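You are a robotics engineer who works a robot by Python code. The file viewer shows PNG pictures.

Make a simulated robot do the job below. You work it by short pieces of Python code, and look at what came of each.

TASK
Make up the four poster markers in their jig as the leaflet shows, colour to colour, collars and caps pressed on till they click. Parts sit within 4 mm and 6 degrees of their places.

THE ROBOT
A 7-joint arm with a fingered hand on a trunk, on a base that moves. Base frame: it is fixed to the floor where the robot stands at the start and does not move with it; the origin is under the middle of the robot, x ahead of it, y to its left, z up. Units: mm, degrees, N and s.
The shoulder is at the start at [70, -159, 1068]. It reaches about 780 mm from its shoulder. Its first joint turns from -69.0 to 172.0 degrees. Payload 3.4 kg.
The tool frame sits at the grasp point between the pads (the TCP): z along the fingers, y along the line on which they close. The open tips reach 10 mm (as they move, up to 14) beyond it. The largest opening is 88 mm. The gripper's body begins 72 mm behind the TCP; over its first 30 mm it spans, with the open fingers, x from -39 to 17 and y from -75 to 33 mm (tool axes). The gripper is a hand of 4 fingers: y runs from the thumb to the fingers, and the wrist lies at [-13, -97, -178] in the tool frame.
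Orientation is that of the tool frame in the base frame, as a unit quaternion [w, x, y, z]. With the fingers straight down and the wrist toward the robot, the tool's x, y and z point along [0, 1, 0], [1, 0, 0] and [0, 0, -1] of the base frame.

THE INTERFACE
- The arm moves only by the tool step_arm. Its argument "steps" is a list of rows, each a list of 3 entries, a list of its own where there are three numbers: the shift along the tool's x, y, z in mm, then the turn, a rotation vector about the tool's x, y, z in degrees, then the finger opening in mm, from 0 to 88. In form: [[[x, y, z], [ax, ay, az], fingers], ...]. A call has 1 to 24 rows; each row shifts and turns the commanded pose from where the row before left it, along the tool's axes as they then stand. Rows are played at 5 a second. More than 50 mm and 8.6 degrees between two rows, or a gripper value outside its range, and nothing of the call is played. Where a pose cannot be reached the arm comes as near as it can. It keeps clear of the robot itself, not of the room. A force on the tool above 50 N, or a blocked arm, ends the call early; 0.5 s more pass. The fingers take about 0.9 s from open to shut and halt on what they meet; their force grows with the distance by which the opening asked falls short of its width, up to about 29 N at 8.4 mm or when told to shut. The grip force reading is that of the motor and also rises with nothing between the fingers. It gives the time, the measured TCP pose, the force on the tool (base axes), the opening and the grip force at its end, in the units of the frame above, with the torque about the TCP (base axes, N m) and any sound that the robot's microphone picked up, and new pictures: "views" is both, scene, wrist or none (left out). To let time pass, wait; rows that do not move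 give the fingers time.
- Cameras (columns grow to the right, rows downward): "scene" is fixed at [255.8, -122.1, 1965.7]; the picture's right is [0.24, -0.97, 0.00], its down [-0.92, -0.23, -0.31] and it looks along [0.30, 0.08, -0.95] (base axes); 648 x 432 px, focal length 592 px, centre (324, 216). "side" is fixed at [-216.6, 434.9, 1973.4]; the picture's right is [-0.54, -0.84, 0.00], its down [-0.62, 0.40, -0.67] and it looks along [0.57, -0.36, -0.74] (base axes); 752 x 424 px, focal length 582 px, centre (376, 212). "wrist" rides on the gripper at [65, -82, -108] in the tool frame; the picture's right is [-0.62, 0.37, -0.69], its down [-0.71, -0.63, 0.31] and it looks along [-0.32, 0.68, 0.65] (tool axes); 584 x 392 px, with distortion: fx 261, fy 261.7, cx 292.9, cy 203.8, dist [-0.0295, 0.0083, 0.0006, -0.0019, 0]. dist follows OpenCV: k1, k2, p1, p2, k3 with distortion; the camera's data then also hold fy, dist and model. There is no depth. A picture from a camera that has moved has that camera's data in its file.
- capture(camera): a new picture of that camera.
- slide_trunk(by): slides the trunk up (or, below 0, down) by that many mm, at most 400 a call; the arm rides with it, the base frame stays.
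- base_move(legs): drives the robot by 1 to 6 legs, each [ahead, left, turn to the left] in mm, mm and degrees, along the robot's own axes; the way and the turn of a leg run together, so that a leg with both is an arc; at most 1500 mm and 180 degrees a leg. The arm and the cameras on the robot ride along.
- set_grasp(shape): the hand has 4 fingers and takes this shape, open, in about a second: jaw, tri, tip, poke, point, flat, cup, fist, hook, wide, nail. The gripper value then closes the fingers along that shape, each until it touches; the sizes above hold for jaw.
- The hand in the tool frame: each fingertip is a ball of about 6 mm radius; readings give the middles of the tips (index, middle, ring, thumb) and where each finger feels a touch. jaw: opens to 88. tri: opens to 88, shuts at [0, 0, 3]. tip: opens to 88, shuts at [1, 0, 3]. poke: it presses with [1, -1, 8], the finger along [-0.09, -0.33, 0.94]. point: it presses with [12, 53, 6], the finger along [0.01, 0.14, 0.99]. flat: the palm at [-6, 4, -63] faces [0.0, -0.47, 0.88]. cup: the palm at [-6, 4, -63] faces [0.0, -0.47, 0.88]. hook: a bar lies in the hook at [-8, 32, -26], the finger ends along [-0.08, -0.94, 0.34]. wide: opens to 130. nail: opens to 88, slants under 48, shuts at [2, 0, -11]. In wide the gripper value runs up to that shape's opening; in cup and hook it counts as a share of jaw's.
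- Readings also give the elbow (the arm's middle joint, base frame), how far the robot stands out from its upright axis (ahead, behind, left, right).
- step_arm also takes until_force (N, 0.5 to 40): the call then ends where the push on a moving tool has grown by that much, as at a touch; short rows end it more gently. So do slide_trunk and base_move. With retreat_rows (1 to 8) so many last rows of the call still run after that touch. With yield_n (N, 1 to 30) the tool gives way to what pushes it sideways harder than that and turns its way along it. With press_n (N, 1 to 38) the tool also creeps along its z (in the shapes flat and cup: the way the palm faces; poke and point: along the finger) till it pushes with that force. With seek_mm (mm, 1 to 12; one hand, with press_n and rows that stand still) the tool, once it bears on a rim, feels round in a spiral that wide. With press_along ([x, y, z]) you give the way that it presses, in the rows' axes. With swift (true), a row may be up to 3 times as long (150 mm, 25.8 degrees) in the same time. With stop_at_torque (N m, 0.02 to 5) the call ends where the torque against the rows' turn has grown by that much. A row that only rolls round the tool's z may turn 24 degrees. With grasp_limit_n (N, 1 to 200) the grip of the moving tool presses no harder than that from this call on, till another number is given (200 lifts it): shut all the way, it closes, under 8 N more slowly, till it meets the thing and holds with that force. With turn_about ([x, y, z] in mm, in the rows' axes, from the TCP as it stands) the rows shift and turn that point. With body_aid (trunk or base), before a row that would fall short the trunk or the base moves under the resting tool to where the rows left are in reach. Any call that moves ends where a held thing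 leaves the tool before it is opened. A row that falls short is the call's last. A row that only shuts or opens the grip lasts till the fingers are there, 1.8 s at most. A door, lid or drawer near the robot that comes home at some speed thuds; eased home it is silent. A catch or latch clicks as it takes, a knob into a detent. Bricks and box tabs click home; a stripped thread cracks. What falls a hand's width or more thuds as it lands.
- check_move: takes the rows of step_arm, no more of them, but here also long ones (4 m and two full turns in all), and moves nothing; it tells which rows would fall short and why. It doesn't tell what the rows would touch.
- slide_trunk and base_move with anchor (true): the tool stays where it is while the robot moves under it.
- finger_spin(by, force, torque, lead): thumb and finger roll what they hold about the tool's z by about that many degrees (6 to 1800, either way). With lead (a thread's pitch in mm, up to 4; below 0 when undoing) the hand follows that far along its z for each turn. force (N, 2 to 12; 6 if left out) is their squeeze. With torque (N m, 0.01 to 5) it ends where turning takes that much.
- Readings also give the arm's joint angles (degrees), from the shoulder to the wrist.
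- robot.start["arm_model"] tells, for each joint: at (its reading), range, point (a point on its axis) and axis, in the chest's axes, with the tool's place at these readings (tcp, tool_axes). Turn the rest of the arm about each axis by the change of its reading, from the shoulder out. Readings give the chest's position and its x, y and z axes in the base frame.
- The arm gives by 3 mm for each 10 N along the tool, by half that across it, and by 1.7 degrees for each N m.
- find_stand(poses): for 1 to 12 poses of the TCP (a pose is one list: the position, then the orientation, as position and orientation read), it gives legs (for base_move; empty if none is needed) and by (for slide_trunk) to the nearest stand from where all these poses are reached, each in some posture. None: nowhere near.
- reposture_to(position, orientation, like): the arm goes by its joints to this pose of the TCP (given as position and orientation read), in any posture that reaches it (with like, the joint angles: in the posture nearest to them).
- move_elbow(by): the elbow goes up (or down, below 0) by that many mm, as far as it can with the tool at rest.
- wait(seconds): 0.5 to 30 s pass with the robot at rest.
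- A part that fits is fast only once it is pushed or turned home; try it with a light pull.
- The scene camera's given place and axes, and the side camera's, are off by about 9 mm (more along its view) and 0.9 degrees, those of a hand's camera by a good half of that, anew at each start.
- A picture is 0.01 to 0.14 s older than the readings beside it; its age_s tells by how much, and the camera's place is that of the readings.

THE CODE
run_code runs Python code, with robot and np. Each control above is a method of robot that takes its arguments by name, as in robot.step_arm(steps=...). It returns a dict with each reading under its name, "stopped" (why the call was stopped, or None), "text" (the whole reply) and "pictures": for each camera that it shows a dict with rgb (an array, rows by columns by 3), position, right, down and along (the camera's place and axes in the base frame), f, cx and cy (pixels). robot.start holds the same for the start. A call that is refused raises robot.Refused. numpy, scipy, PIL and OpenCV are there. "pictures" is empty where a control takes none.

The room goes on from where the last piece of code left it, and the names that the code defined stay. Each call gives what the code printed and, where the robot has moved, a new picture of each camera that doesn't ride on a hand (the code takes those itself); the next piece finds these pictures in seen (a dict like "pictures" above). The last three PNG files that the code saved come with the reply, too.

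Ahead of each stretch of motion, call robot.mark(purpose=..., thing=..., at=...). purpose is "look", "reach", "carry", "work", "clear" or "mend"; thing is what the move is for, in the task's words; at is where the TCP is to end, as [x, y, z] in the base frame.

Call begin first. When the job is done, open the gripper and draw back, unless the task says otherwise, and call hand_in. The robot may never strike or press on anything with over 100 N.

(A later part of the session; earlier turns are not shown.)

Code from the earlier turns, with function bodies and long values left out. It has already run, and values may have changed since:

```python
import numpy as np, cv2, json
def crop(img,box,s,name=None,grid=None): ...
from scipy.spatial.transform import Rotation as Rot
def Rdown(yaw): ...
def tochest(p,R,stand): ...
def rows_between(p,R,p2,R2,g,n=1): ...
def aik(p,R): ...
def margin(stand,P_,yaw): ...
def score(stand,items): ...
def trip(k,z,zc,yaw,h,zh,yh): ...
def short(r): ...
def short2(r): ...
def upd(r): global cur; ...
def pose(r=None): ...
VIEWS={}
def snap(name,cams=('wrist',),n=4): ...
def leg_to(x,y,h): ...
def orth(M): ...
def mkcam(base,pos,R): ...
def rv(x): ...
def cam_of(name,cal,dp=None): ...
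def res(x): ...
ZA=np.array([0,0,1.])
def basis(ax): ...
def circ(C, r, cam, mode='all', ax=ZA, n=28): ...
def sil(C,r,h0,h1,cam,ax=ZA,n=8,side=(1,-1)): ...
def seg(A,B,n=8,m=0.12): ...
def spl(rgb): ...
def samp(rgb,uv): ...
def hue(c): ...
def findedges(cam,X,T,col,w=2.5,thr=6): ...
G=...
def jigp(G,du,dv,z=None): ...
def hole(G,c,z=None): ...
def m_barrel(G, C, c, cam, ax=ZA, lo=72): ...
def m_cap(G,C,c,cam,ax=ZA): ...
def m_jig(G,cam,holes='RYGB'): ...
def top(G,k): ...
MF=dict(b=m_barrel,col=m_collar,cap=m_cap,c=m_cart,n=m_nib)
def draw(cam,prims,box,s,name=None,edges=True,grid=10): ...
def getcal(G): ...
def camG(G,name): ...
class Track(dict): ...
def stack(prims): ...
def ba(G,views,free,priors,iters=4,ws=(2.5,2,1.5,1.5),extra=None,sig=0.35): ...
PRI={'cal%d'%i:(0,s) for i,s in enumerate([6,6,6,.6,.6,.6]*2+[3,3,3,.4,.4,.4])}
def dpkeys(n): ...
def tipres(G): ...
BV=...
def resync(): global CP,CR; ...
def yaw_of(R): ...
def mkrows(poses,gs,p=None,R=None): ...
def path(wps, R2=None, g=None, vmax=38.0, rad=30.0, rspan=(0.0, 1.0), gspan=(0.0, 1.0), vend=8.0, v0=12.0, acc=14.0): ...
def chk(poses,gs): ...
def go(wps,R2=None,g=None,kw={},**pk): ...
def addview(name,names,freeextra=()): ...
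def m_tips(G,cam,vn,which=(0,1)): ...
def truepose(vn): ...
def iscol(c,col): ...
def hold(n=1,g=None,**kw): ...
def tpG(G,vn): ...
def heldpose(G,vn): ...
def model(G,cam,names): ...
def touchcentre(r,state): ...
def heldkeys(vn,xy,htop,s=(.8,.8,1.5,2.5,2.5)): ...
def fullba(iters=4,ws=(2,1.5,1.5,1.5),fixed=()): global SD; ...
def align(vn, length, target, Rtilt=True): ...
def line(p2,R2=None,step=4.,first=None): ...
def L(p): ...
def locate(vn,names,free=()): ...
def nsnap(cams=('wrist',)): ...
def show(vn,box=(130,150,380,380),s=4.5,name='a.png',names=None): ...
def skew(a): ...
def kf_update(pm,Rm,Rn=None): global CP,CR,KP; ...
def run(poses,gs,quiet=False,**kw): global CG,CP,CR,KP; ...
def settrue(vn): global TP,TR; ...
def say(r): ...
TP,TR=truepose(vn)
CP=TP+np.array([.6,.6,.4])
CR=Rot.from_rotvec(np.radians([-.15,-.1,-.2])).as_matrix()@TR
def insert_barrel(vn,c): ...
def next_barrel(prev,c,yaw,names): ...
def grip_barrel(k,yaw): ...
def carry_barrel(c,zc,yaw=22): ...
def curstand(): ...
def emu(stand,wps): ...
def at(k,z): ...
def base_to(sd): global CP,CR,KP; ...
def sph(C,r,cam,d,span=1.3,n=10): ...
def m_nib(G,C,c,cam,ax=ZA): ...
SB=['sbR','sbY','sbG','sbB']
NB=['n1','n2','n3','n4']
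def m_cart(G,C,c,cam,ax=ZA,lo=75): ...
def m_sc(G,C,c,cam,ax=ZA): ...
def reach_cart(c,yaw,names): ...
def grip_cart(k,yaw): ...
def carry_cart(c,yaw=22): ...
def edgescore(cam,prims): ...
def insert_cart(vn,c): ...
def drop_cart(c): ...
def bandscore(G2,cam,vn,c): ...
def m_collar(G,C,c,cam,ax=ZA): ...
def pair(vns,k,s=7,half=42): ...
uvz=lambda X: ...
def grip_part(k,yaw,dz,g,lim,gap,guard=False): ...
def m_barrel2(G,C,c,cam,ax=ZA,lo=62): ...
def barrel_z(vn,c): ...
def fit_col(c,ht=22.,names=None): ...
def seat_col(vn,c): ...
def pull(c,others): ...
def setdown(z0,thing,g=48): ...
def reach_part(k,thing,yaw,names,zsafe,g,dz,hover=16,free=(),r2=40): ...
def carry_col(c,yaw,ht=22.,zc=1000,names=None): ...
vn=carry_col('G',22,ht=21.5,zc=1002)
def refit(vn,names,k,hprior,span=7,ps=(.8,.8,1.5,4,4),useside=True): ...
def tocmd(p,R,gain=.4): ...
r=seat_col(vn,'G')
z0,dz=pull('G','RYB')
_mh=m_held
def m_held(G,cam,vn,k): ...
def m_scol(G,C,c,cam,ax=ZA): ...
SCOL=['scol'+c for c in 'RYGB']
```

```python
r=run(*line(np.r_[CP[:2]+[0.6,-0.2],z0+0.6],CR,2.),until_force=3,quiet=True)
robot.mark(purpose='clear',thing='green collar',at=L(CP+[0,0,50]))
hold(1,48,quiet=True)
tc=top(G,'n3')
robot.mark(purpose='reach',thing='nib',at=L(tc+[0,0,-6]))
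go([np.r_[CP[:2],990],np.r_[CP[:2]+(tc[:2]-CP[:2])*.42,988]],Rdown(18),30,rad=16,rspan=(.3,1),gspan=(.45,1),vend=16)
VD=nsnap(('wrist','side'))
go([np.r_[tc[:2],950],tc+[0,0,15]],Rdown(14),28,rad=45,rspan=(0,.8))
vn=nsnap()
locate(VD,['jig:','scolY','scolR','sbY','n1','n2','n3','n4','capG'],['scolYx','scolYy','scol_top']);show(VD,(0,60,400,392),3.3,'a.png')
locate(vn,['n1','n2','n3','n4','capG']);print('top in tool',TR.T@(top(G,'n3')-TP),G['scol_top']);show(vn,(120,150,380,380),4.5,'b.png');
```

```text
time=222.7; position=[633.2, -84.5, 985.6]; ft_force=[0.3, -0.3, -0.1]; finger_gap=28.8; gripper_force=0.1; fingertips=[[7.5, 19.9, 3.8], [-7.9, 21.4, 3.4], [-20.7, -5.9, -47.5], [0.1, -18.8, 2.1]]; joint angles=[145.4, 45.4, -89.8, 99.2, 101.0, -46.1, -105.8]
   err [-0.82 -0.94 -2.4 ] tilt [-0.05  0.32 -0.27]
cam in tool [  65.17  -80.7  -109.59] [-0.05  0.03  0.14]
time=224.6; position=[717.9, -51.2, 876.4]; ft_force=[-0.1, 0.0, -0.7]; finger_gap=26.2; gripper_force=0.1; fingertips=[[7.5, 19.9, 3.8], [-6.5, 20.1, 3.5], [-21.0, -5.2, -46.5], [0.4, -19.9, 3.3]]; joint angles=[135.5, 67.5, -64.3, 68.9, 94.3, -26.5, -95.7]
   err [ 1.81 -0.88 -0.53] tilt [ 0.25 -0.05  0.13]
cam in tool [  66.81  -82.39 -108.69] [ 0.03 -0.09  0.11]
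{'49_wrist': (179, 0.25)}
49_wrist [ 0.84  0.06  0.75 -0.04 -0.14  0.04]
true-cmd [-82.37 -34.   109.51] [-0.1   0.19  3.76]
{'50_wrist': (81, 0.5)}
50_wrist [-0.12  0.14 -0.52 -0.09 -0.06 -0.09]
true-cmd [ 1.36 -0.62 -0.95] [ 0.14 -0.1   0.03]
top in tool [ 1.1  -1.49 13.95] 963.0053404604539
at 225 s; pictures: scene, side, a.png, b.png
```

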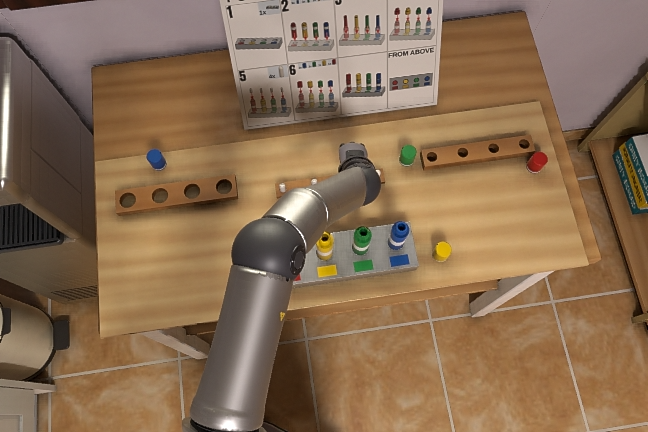

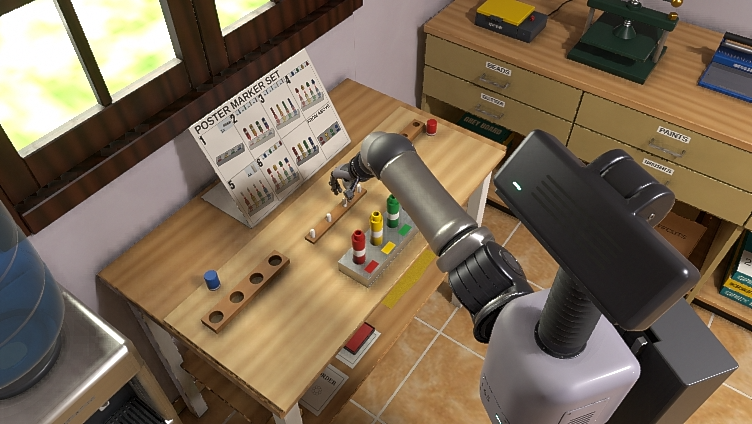

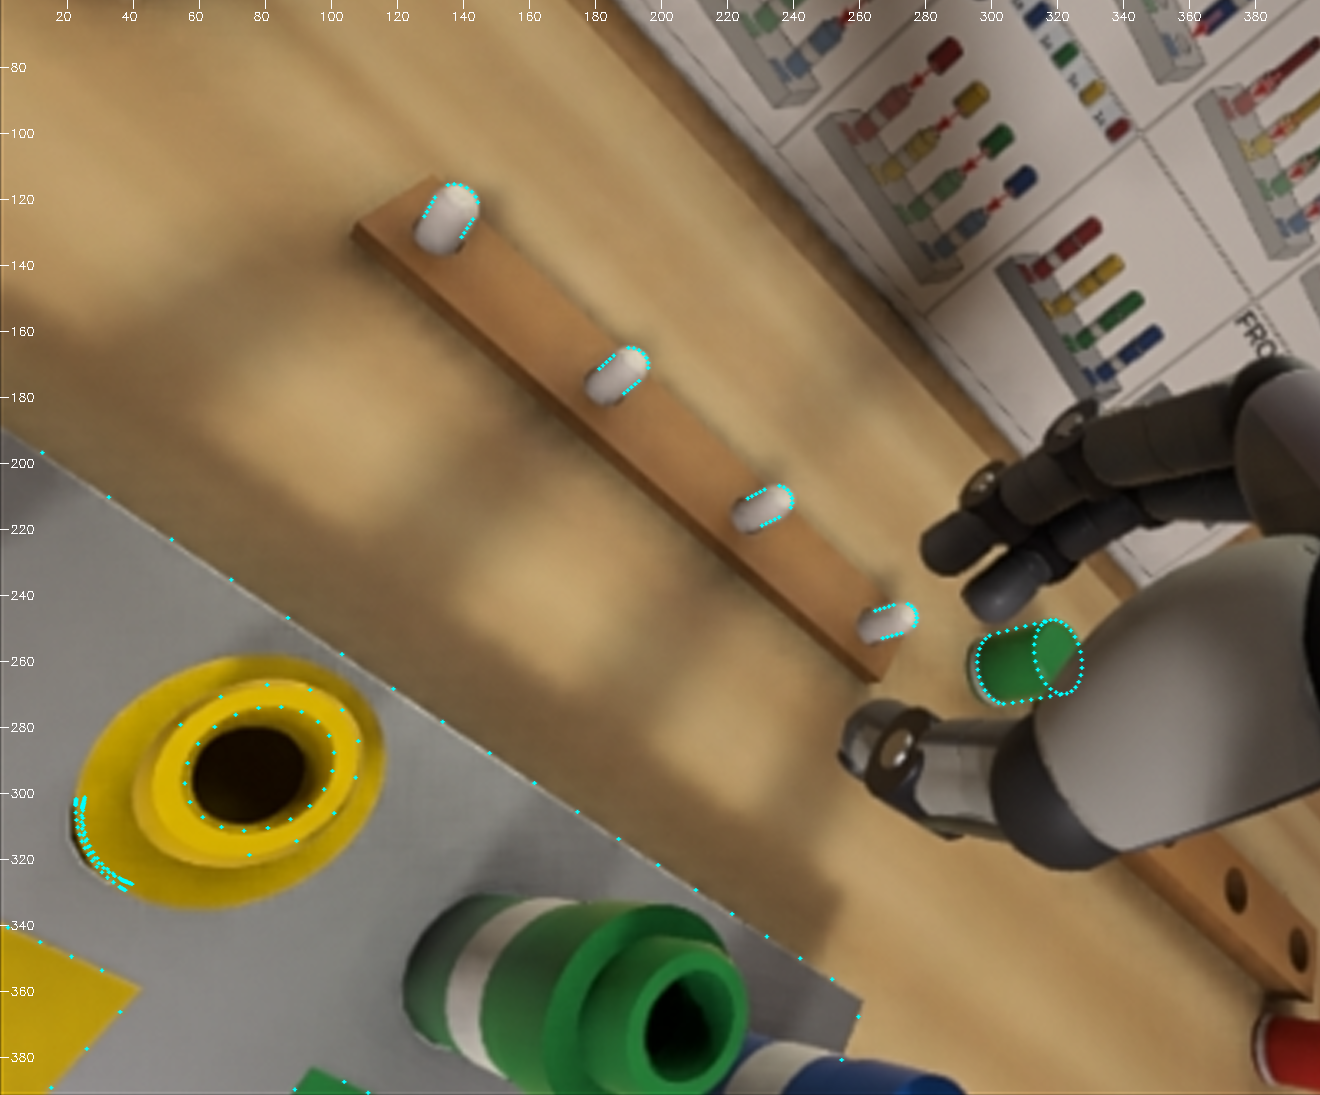

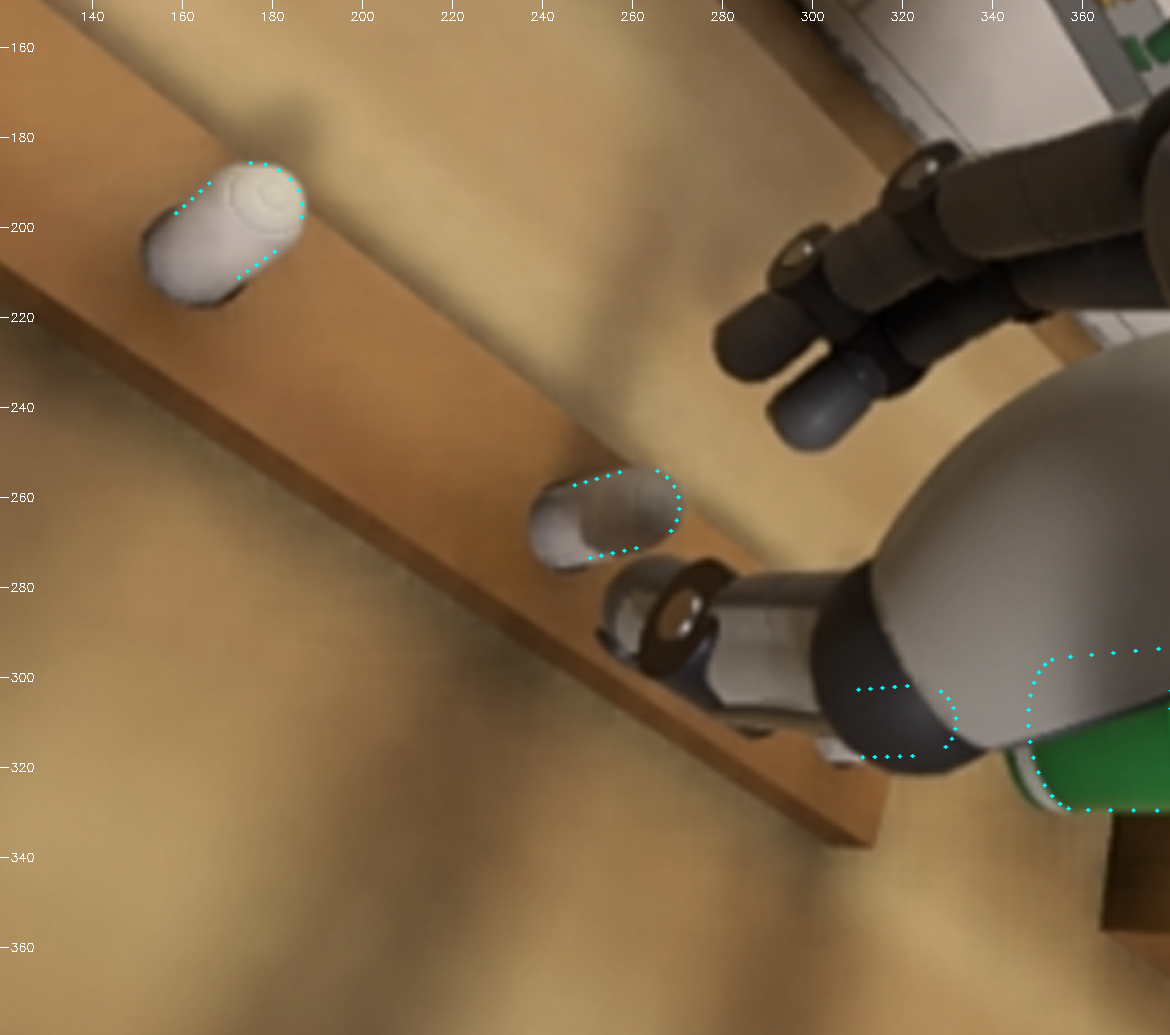

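```python
def m_nib(G,C,c,cam,ax=ZA,lo=21):
    return [(sil(C,G['n_r'],-lo,-7,cam,ax,7),None),(sph(C-ax*G['n_d'],G['n_r'],cam,ax,1.1,9),None)]
MF['n']=m_nib;G['n_d']=G['n_r']
BV['50_wrist']=['n1','n2','n3'];BV['49_wrist']=['jig:','scolY','scolG','n1','n2','n3','n4','capG']
vs={k:BV[k] for k in['50_wrist','49_wrist','19_wrist','18_wrist','2_wrist','0_side','0_scene']}
fr=['n_r','n_top','scolGx','scolGy','scolYx','scolYy']+[k+a for k in NB for a in'xy']+sum([dpkeys(n) for n in vs if n.endswith('wrist')],[])
ba(G,vs,fr,PRI,4,ws=(2,1.5));print({k:round(float(G[k]),1) for k in fr if '_dp' not in k})
settrue('50_wrist');print('top in tool',TR.T@(top(G,'n3')-TP))
def grip_nib(k,yaw):
    p2,R2=tocmd(top(G,k)+[0,0,-7]-Rdown(yaw)@[0,.6,0],Rdown(yaw))
    r=go([p2+[0,0,12],p2],R2,24,rad=5,kw=dict(quiet=True))
    r=hold(1,0,grasp_limit_n=7)
    return r
r=grip_nib('n3',14)
vn=nsnap();crop(VIEWS[vn]['rgb'],(220,200,340,310),9,'a.png',10);
```

```text
{'50_wrist': (67, 0.37), '49_wrist': (246, 0.19), '19_wrist': (275, 0.25), '18_wrist': (241, 0.25), '2_wrist': (667, 0.12), '0_side': (1108, 0.12), '0_scene': (1087, 0.12)}
{'n_r': 5.5, 'n_top': 861.7, 'scolGx': 575.6, 'scolGy': -109.8, 'scolYx': 550.5, 'scolYy': -45.9, 'n1x': 667.6, 'n1y': 70.1, 'n2x': 692.0, 'n2y': 9.5, 'n3x': 716.2, 'n3y': -50.4, 'n4x': 740.5, 'n4y': -110.8}
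true-cmd [ 1.31 -0.66 -1.28] [ 0.22 -0.05  0.08]
top in tool [ 0.99 -1.31 13.81]
time=227.5; position=[716.2, -52.6, 855.8]; ft_force=[-0.7, 0.3, -0.9]; mean force=[-0.01, -0.03, 0.08]; finger_gap=5.4; gripper_force=7.4; fingertips=[[6.4, 7.7, 3.0], [-7.4, 4.8, 3.0], [-20.7, -6.5, -50.6], [0.4, -9.7, 2.0]]; touch=[[4.3, 5.3, 3.3], [-4.4, 1.5, 4.0], None, [-0.2, -6.6, 1.8]]; joint angles=[134.8, 71.2, -60.1, 66.5, 93.8, -23.6, -98.4]
   err [ 0.87 -1.93  0.44] tilt [-0.19 -0.2  -0.  ]
cam in tool [  65.18  -80.47 -108.36] [-0.03  0.1   0.17]
at 227 s; pictures: scene, side, a.png
```

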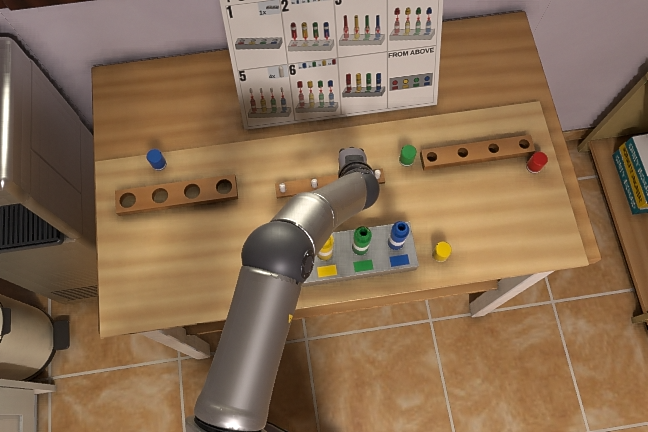

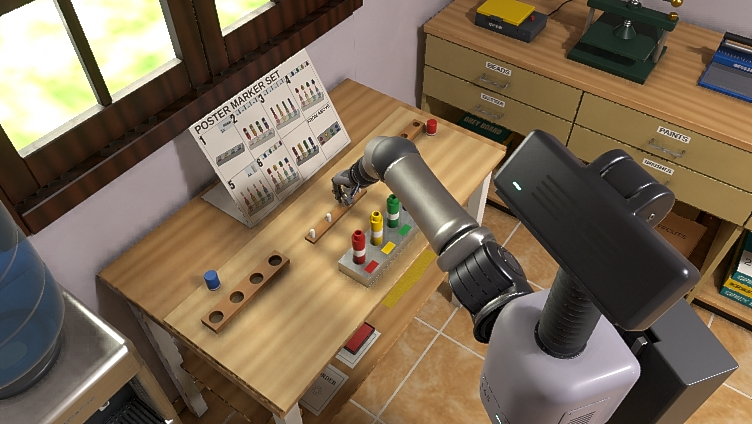

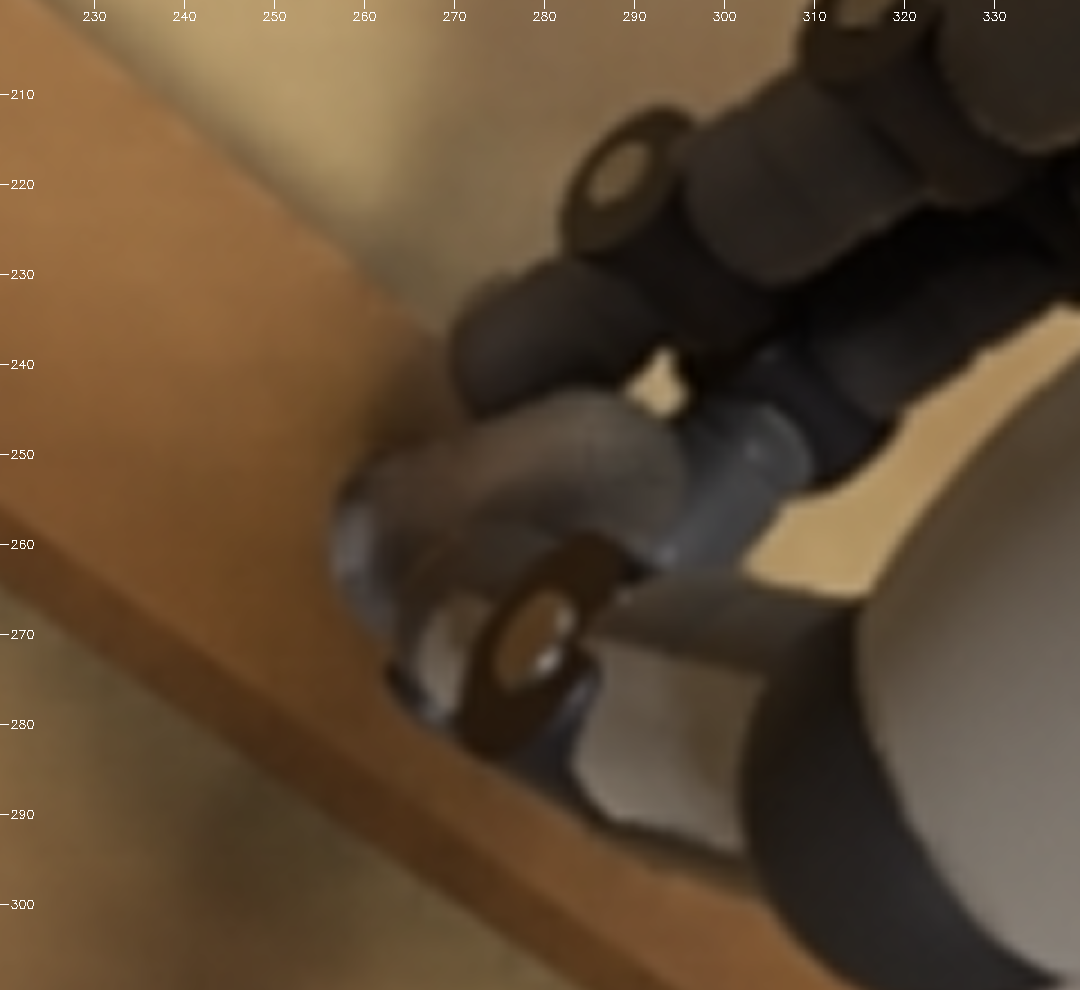

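```python
G['n_len']=G['n_top']-828.0;G['scol_top']=962.5
def m_held(G,cam,vn,k):
    if k.startswith('asm'):
        C,ax=heldpose(G,vn);c=k[-1]
        return m_scol(G,C,c,cam,ax)+m_barrel2(G,C-ax*(G['col_h']-G['ovl']),c,cam,ax)
    if k[:-1]=='n':
        C,ax=heldpose(G,vn);ln=G['n_len']
        return [(sil(C,G['n_r'],-ln+2,-6,cam,ax,12,side=(-1,)),None),(sil(C,G['n_r'],-ln+1.5,-ln+7,cam,ax,4,side=(1,)),None),(sph(C-ax*G['n_d'],G['n_r'],cam,ax,1.2,12),None),(circ(C-ax*ln,G['n_r']-.2,cam,'near',ax,22),None)]
    return _mh(G,cam,vn,k)
def carry_nib(c,yaw,ht=9.5):
    h=top(G,'scol'+c)
    robot.mark(purpose='carry',thing='nib',at=L(h+[0,0,12]))
    r=go([np.r_[CP[:2],1000],np.r_[h[:2],1010],h+[0,0,G['n_len']-ht+3+7]],Rdown(yaw),rad=[70,12],rspan=(.25,.9),v0=6,acc=9)
    return nsnap(('wrist','side'))
vn=carry_nib('G',22)
crop(VIEWS[vn]['rgb'],(200,205,330,315),10,'a.png',10);
crop(VIEWS[vn.replace('wrist','side')]['rgb'],(365,160,425,220),14,'b.png',10);
```

```text
time=230.4; position=[575.6, -110.1, 997.4]; ft_force=[0.6, -0.4, 0.4]; finger_gap=3.7; gripper_force=6.4; fingertips=[[7.7, 7.4, 3.7], [-7.0, 4.2, 2.7], [-20.3, -2.7, -54.7], [0.3, -9.6, 2.2]]; touch=[[6.5, 4.5, 3.7], [-3.6, 2.0, 3.2], None, [0.4, -6.6, 3.3]]; joint angles=[150.2, 42.4, -98.4, 110.6, 101.7, -54.2, -119.0]
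   err [ 0.03 -0.3   0.65] tilt [-0.22 -0.13  0.17]
cam in tool [  64.74  -79.94 -109.13] [0.07 0.03 0.08]
at 230 s; pictures: scene, side, a.png, b.png
```

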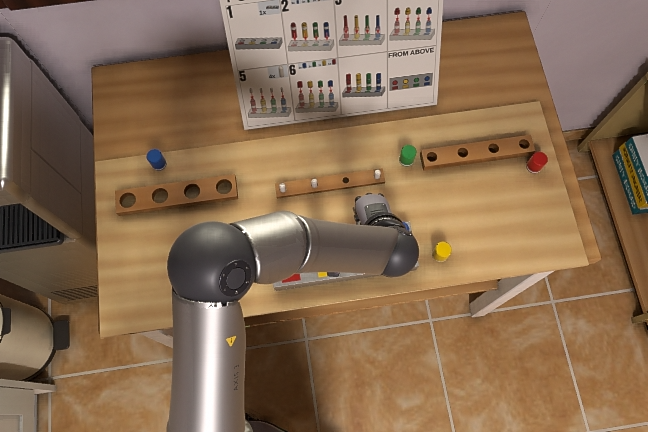

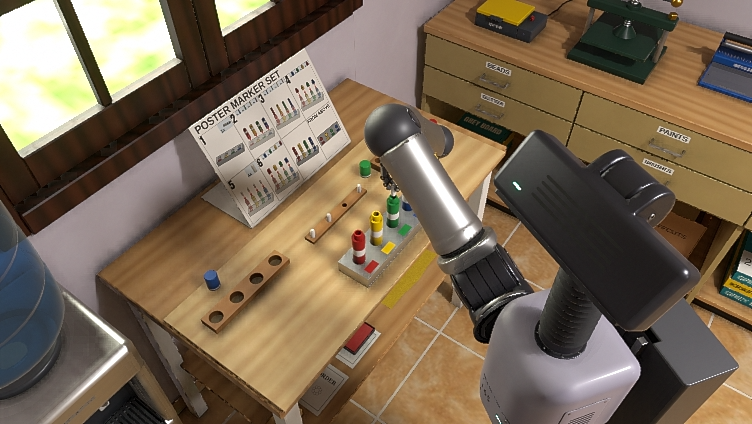

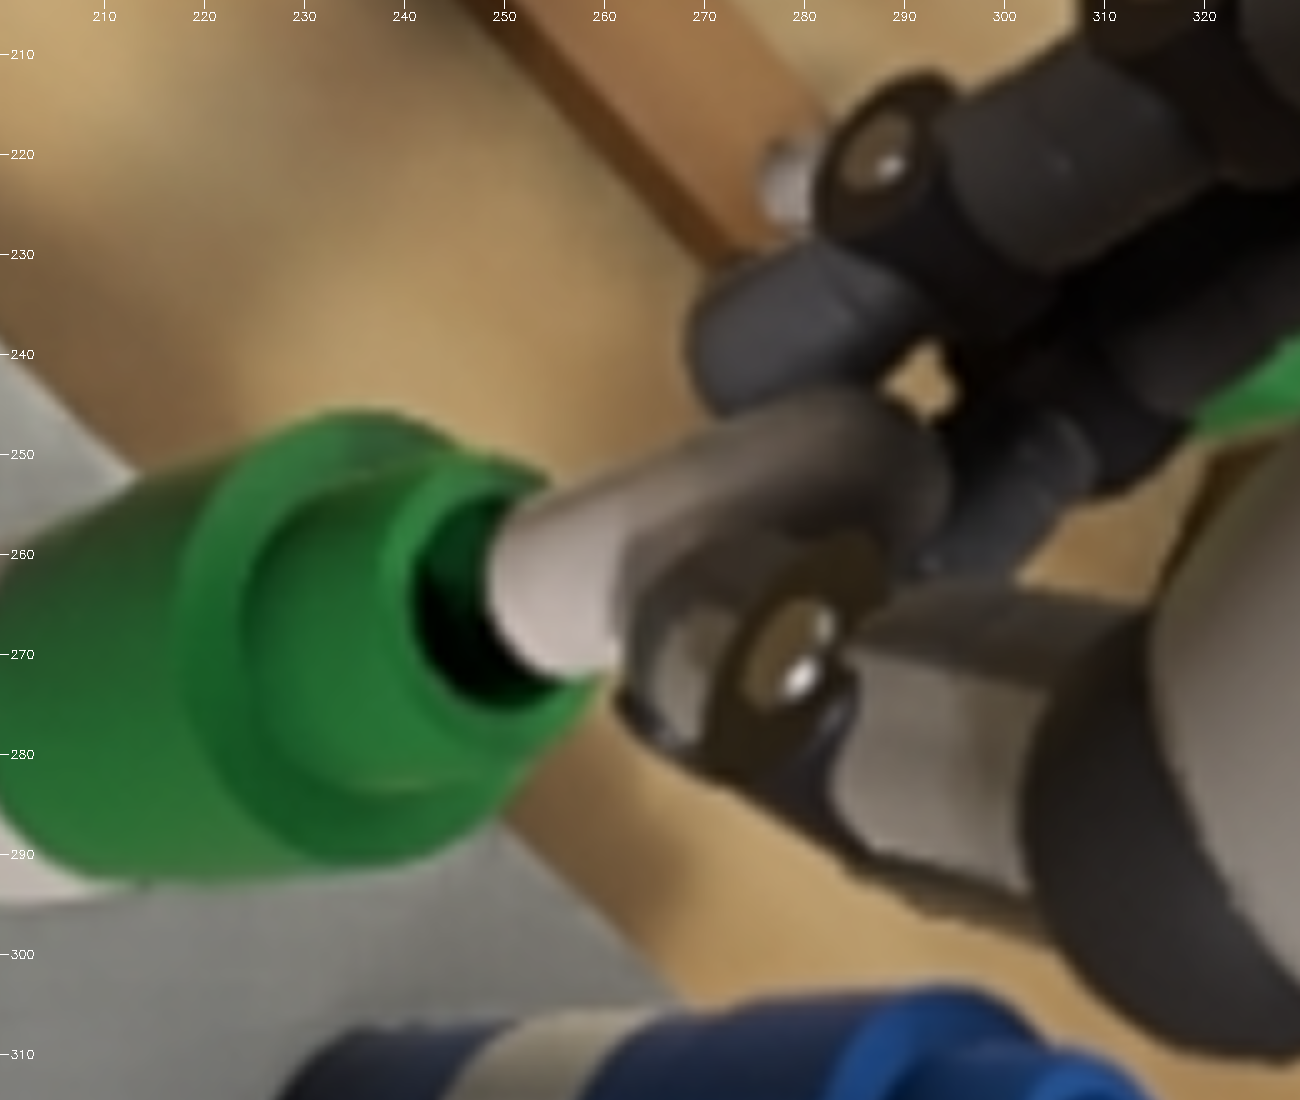

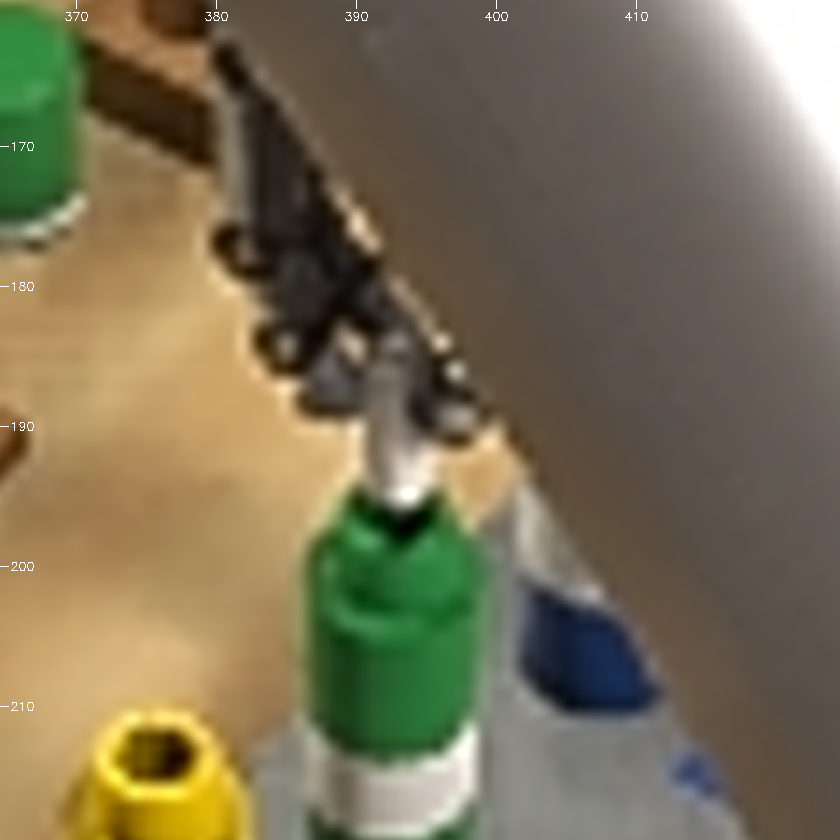

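```python
def fit_nib(vn,c,ht=9.3):
    names=['jig:']+SB+SCOL
    C,ax=refit(vn,names,'n1',hprior=(touchcentre(5.7,VIEWS[vn]['state'])*.8,ht),ps=(.8,.8,.7,2.5,2.5),useside=False)
    kx,ky='scol%sx'%c,'scol%sy'%c
    ba(G,{vn:['scol'+c]},[kx,ky],{kx:(G[kx],1),ky:(G[ky],1)},3,ws=(2.5,2,1.5))
    h=top(G,'scol'+c);print('collar - hole',h-hole(G,c),'foot - mouth',C-ax*G['n_len']-h,'axis',np.degrees(ax[:2]))
    cam=camG(G,vn);draw(cam,model(G,cam,['held:%s:n1'%vn,'scol'+c]),(200,225,310,305),11,'a.png',True)
fit_nib(vn,'G')
```

```text
{'52_wrist': (353, 0.37)}
start 1495.9915441297385 [ 1.77  0.39  9.72 -0.83  4.32]
{'52_wrist': (368, 0.37)}
52_wrist [ 0.04  0.01  0.42 -0.09 -0.04  0.01] held [1.78 0.41 9.95 0.94 3.7 ] sd [0.33 0.45 0.52 0.71 0.78]
{'52_wrist': (43, 0.12)}
collar - hole [-0.32 -0.32 98.94] foot - mouth [-1.79  0.84  8.56] axis [2.9  2.58]
at 230 s; pictures: a.png
```

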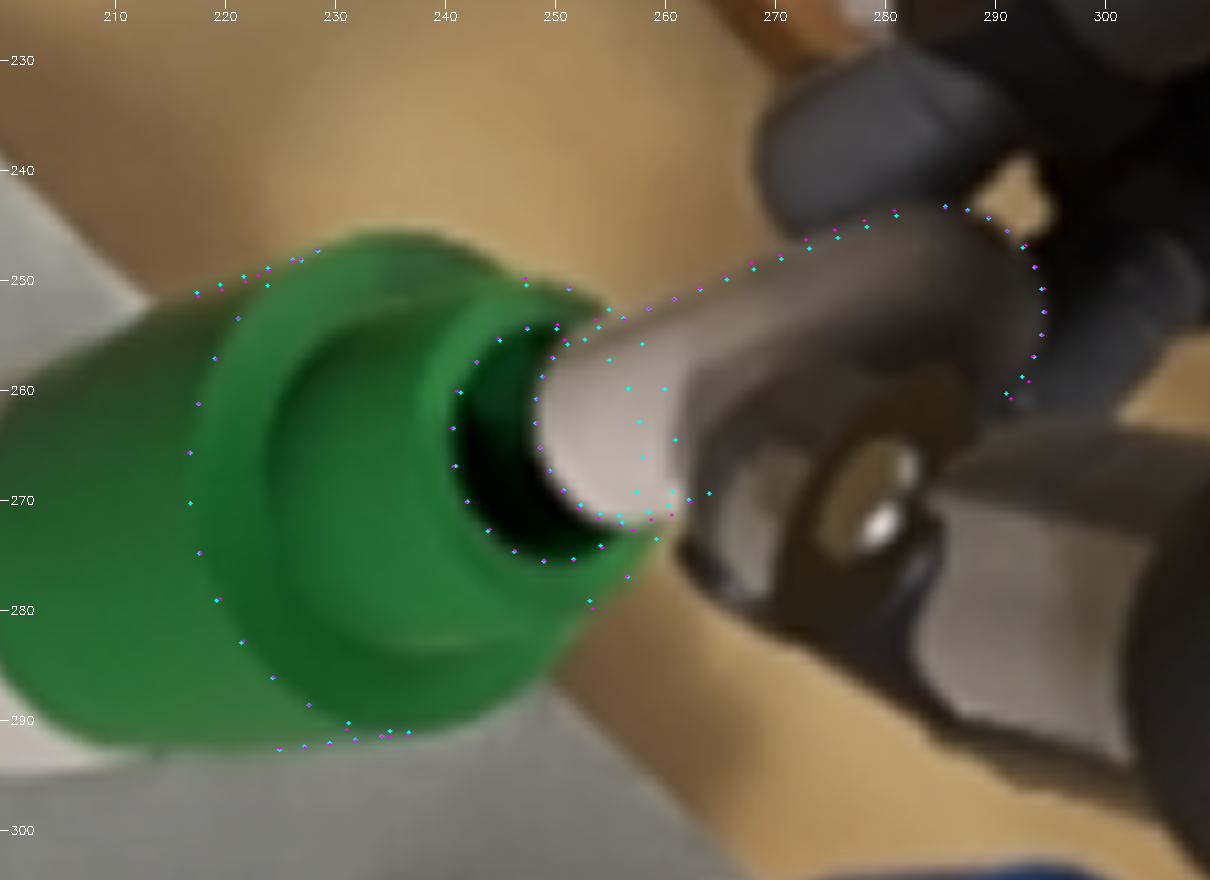

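```python
def insert_nib(vn,c):
    settrue(vn);h=top(G,'scol'+c);p2,R2=tocmd(*align(vn,G['n_len'],h+[0,0,4]))
    ps,gs=line(p2+[0,0,-23],R2,1.9,first=p2);ps=[((CP+p2)/2+[0,0,1],R2)]+ps;gs=[0]*len(ps);assert chk(ps,gs)
    r=run(ps,gs,until_force=2.5);d=p2[2]-4-cur['position'][2];print('depth',d);return d
d=insert_nib(vn,'G')
vn=nsnap();crop(VIEWS[vn]['rgb'],(200,205,330,315),9,'a.png',10);
```

```text
true-cmd [ 0.06 -0.24  0.94] [-0.29 -0.16  0.17]
stopped=stopped in row 15: the force on the tool changed by as much as was asked; the commanded pose now lies on the row's line, as far along as the tool got; time=233.9; position=[575.5, -112.1, 974.1]; ft_force=[0.4, 0.2, 0.6]; finger_gap=3.7; gripper_force=6.0; fingertips=[[7.0, 8.1, 3.7], [-7.1, 5.2, 4.6], [-20.3, -2.7, -54.7], [0.3, -9.6, 2.2]]; touch=[[5.4, 5.6, 3.0], [-3.0, 2.0, 3.6], None, [1.1, -5.4, 3.2]]; joint angles=[147.9, 47.7, -96.6, 110.9, 110.3, -59.2, -126.0]
   err [-0.55 -0.06  4.24] tilt [-0.2  -0.11 -0.  ]
depth 14.761554074230844
cam in tool [  66.18  -82.75 -109.03] [-0.    0.08  0.05]
at 234 s; pictures: scene, side, a.png
```

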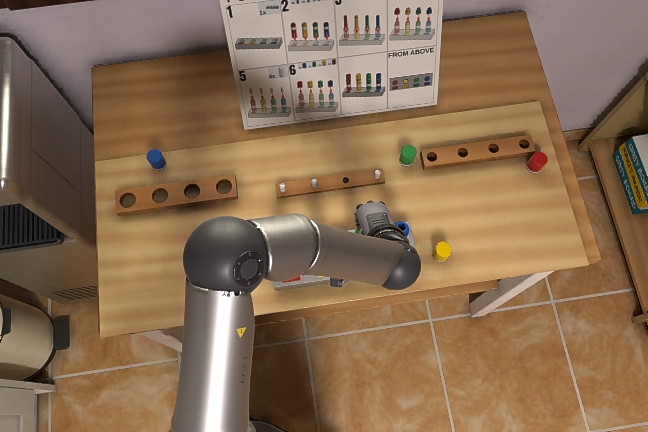

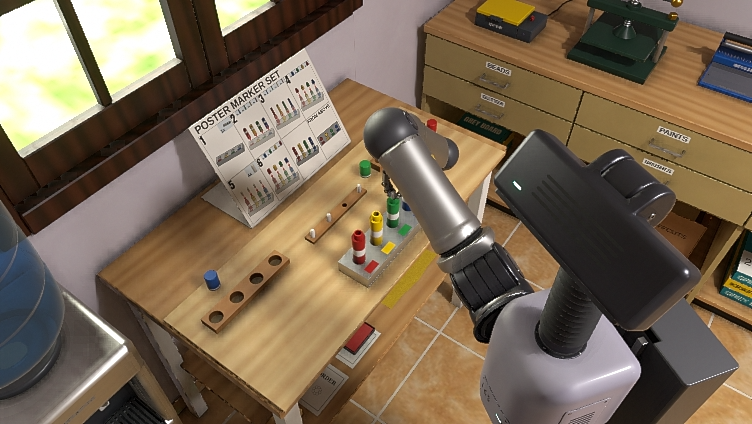

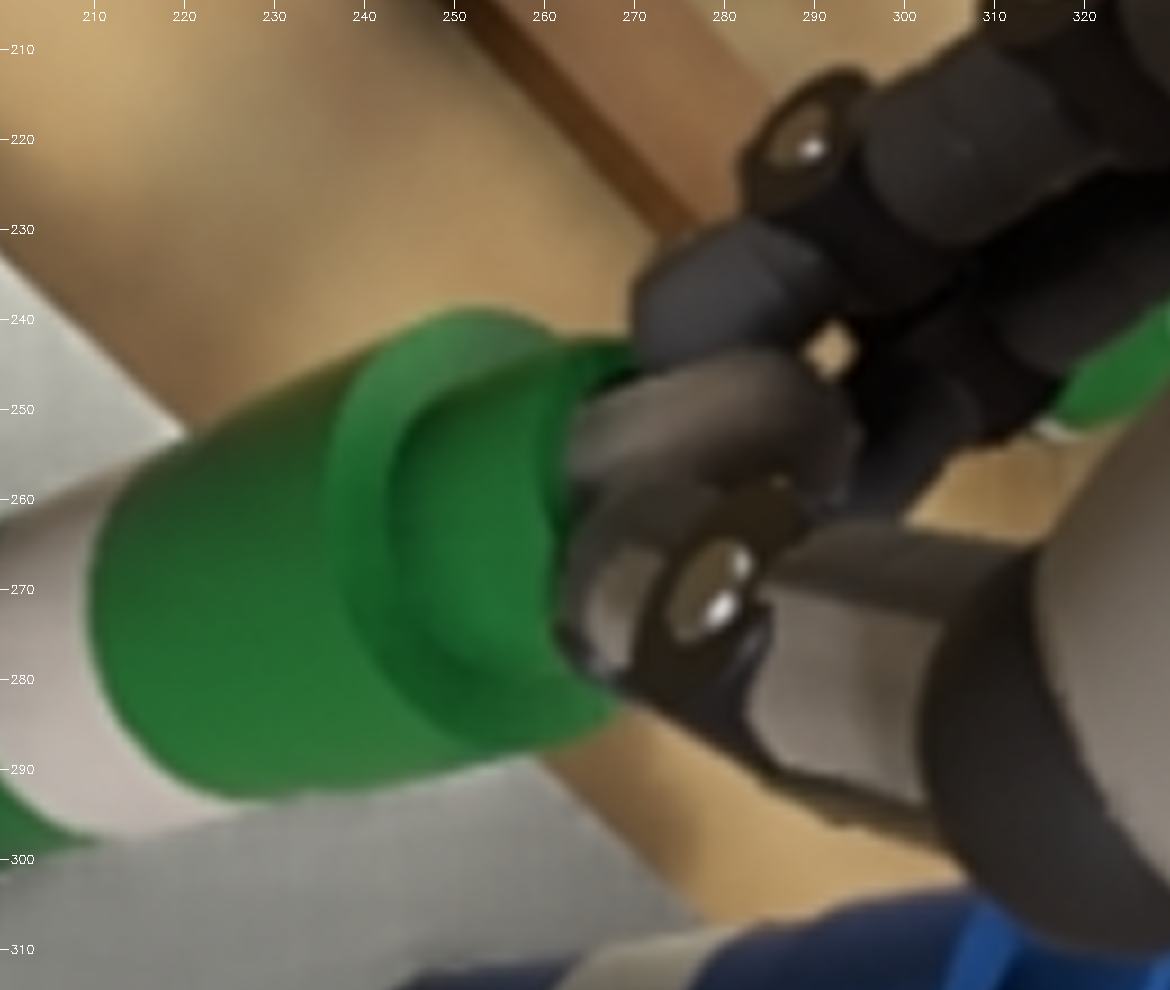

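```python
def m_sn(G,C,c,cam,ax=ZA):
    return [(sil(C,G['n_r'],-13,-6,cam,ax,5),None),(sph(C-ax*G['n_d'],G['n_r'],cam,ax,1.2,12),None)]
MF['sn']=m_sn;G['sn_top']=979.7
def drop_nib(c):
    robot.mark(purpose='clear',thing='nib',at=L(CP+[0,0,35]))
    hold(1,28,quiet=True);vn=nsnap();locate(vn,['jig:']+SB+SCOL)
    kx,ky='scol%sx'%c,'scol%sy'%c
    ba(G,{vn:['scol'+c]},[kx,ky],{kx:(G[kx],1),ky:(G[ky],1)},3,ws=(2.5,2,1.5))
    G['sn%sx'%c],G['sn%sy'%c]=G[kx],G[ky]
    G2=dict(G);ba(G2,{vn:['sn'+c]},['sn_top','sn%sx'%c,'sn%sy'%c],{'sn%sx'%c:(G[kx],.5),'sn%sy'%c:(G[ky],.5)},4,ws=(4,3,2,1.5));print('nib top',G2['sn_top'],'collar',top(G,'scol'+c)-hole(G,c))
    show(vn,(200,205,330,315),7,'b.png',names=['sn'+c,'scol'+c]);return G2['sn_top']
drop_nib('G')
```

```text
cam in tool [  66.14  -82.65 -109.13] [-0.01  0.08  0.06]
{'54_wrist': (326, 0.37)}
54_wrist [-0.44  0.18  0.45 -0.02  0.03  0.05]
true-cmd [-0.86  0.12  0.25] [-0.2  -0.07  0.05]
{'54_wrist': (37, 0.25)}
{'54_wrist': (19, 0.37)}
nib top 980.4884770766789 collar [ 0.03 -0.51 98.94]
at 236 s; pictures: scene, side, b.png
```

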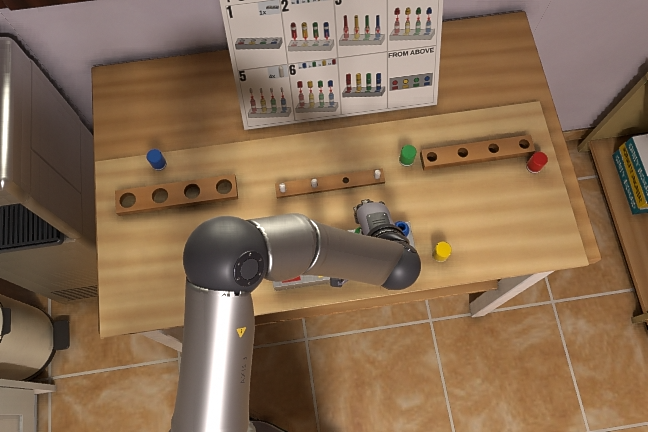

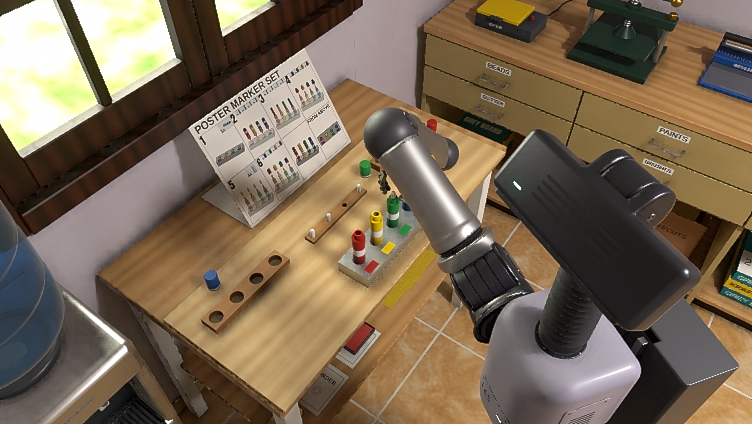

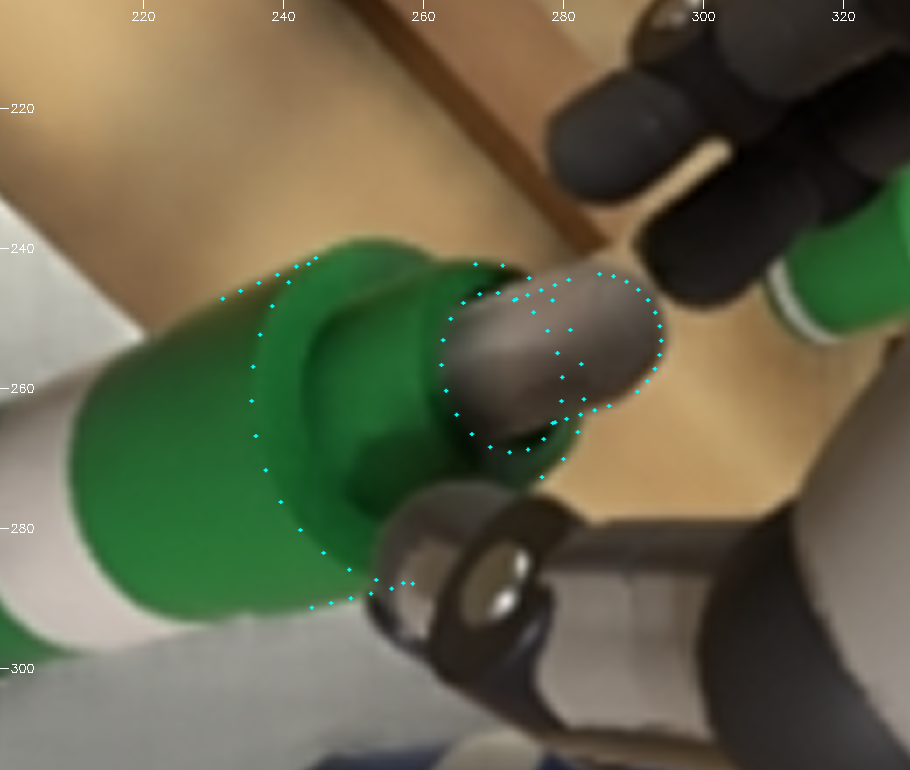

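```python
G['sn_top']=980.2
def reach_nib(k,yaw,names):
    tc=top(G,k)
    robot.mark(purpose='reach',thing='nib',at=L(tc+[0,0,-7]))
    go([np.r_[CP[:2],1008],np.r_[tc[:2],990],tc+[0,0,15]],Rdown(yaw),28,rad=[14,55],rspan=(.1,.8))
    vn=nsnap();locate(vn,names);d=TR.T@(tc-TP);print('top in tool',d);show(vn,(120,150,380,380),3,'c.png');assert np.hypot(*d[:2])<3.5
def nib_cycle(k,c,yaw,yawj,names):
    reach_nib(k,yaw,names)
    r=grip_nib(k,yaw);assert 2<r['finger_gap']<10 and sum(t is not None for t in r['touch'])>=2
    vn=carry_nib(c,yawj);fit_nib(vn,c);return vn
vn=nib_cycle('n4','B',8,18,['n2','n4','capG'])
```

```text
time=238.2; position=[740.0, -108.8, 875.2]; ft_force=[-0.4, 0.2, -0.1]; finger_gap=27.8; gripper_force=0.1; fingertips=[[6.6, 20.4, 4.6], [-6.6, 21.3, 3.4], [-21.7, -5.9, -46.2], [0.1, -20.8, 3.4]]; joint angles=[133.1, 76.1, -66.1, 55.4, 82.6, -27.8, -78.6]
   err [-0.52  1.97 -1.55] tilt [ 0.   -0.    0.03]
cam in tool [  66.21  -81.35 -108.3 ] [-0.01 -0.1   0.1 ]
{'55_wrist': (53, 0.5)}
55_wrist [ 0.52 -0.71  0.01 -0.03 -0.02  0.04]
true-cmd [ 0.11  0.81 -0.73] [-0.04 -0.03  0.05]
top in tool [-1.24 -0.18 13.47]
time=241.9; position=[738.9, -110.7, 854.0]; ft_force=[0.5, 0.4, 0.2]; mean force=[0.19, 0.03, 0.07]; finger_gap=5.2; gripper_force=7.3; fingertips=[[6.1, 6.5, 2.9], [-7.2, 4.5, 2.9], [-20.8, -5.9, -50.3], [1.1, -11.0, 1.8]]; touch=[[4.6, 3.9, 3.3], [-2.9, 3.5, 4.8], None, [0.4, -5.7, 2.2]]; joint angles=[132.8, 79.9, -61.4, 52.7, 79.5, -25.1, -79.4]
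   err [-0.81  0.35 -0.67] tilt [-0.02 -0.02  0.04]
time=245.4; position=[603.1, -175.3, 997.7]; ft_force=[-1.1, 0.5, 0.7]; finger_gap=4.7; gripper_force=6.8; fingertips=[[7.5, 6.9, 3.9], [-7.2, 4.5, 2.9], [-20.9, -3.6, -54.8], [1.1, -11.0, 1.8]]; touch=[[5.2, 3.8, 4.0], [-2.5, 2.9, 4.5], None, [0.7, -6.1, 2.7]]; joint angles=[146.7, 53.6, -105.4, 97.6, 102.3, -61.8, -110.7]
   err [ 0.64 -0.05  0.95] tilt [ 0.03 -0.16 -0.34]
cam in tool [  64.2   -82.51 -110.06] [-0.08  0.05  0.19]
{'56_wrist': (259, 0.37)}
start 1596.9276449798165 [ 1.35 -0.25 10.59  0.39  1.69]
{'56_wrist': (294, 0.37)}
56_wrist [-0.38 -0.11  2.18 -0.09 -0.01  0.31] held [ 1.16  0.46 10.24  0.23  1.15] sd [0.34 0.44 0.53 0.7  0.79]
{'56_wrist': (44, 0.12)}
collar - hole [-0.45 -0.   98.94] foot - mouth [ 0.43  0.4  10.88] axis [0.85 0.63]
at 245 s; pictures: scene, side, c.png, a.png
```

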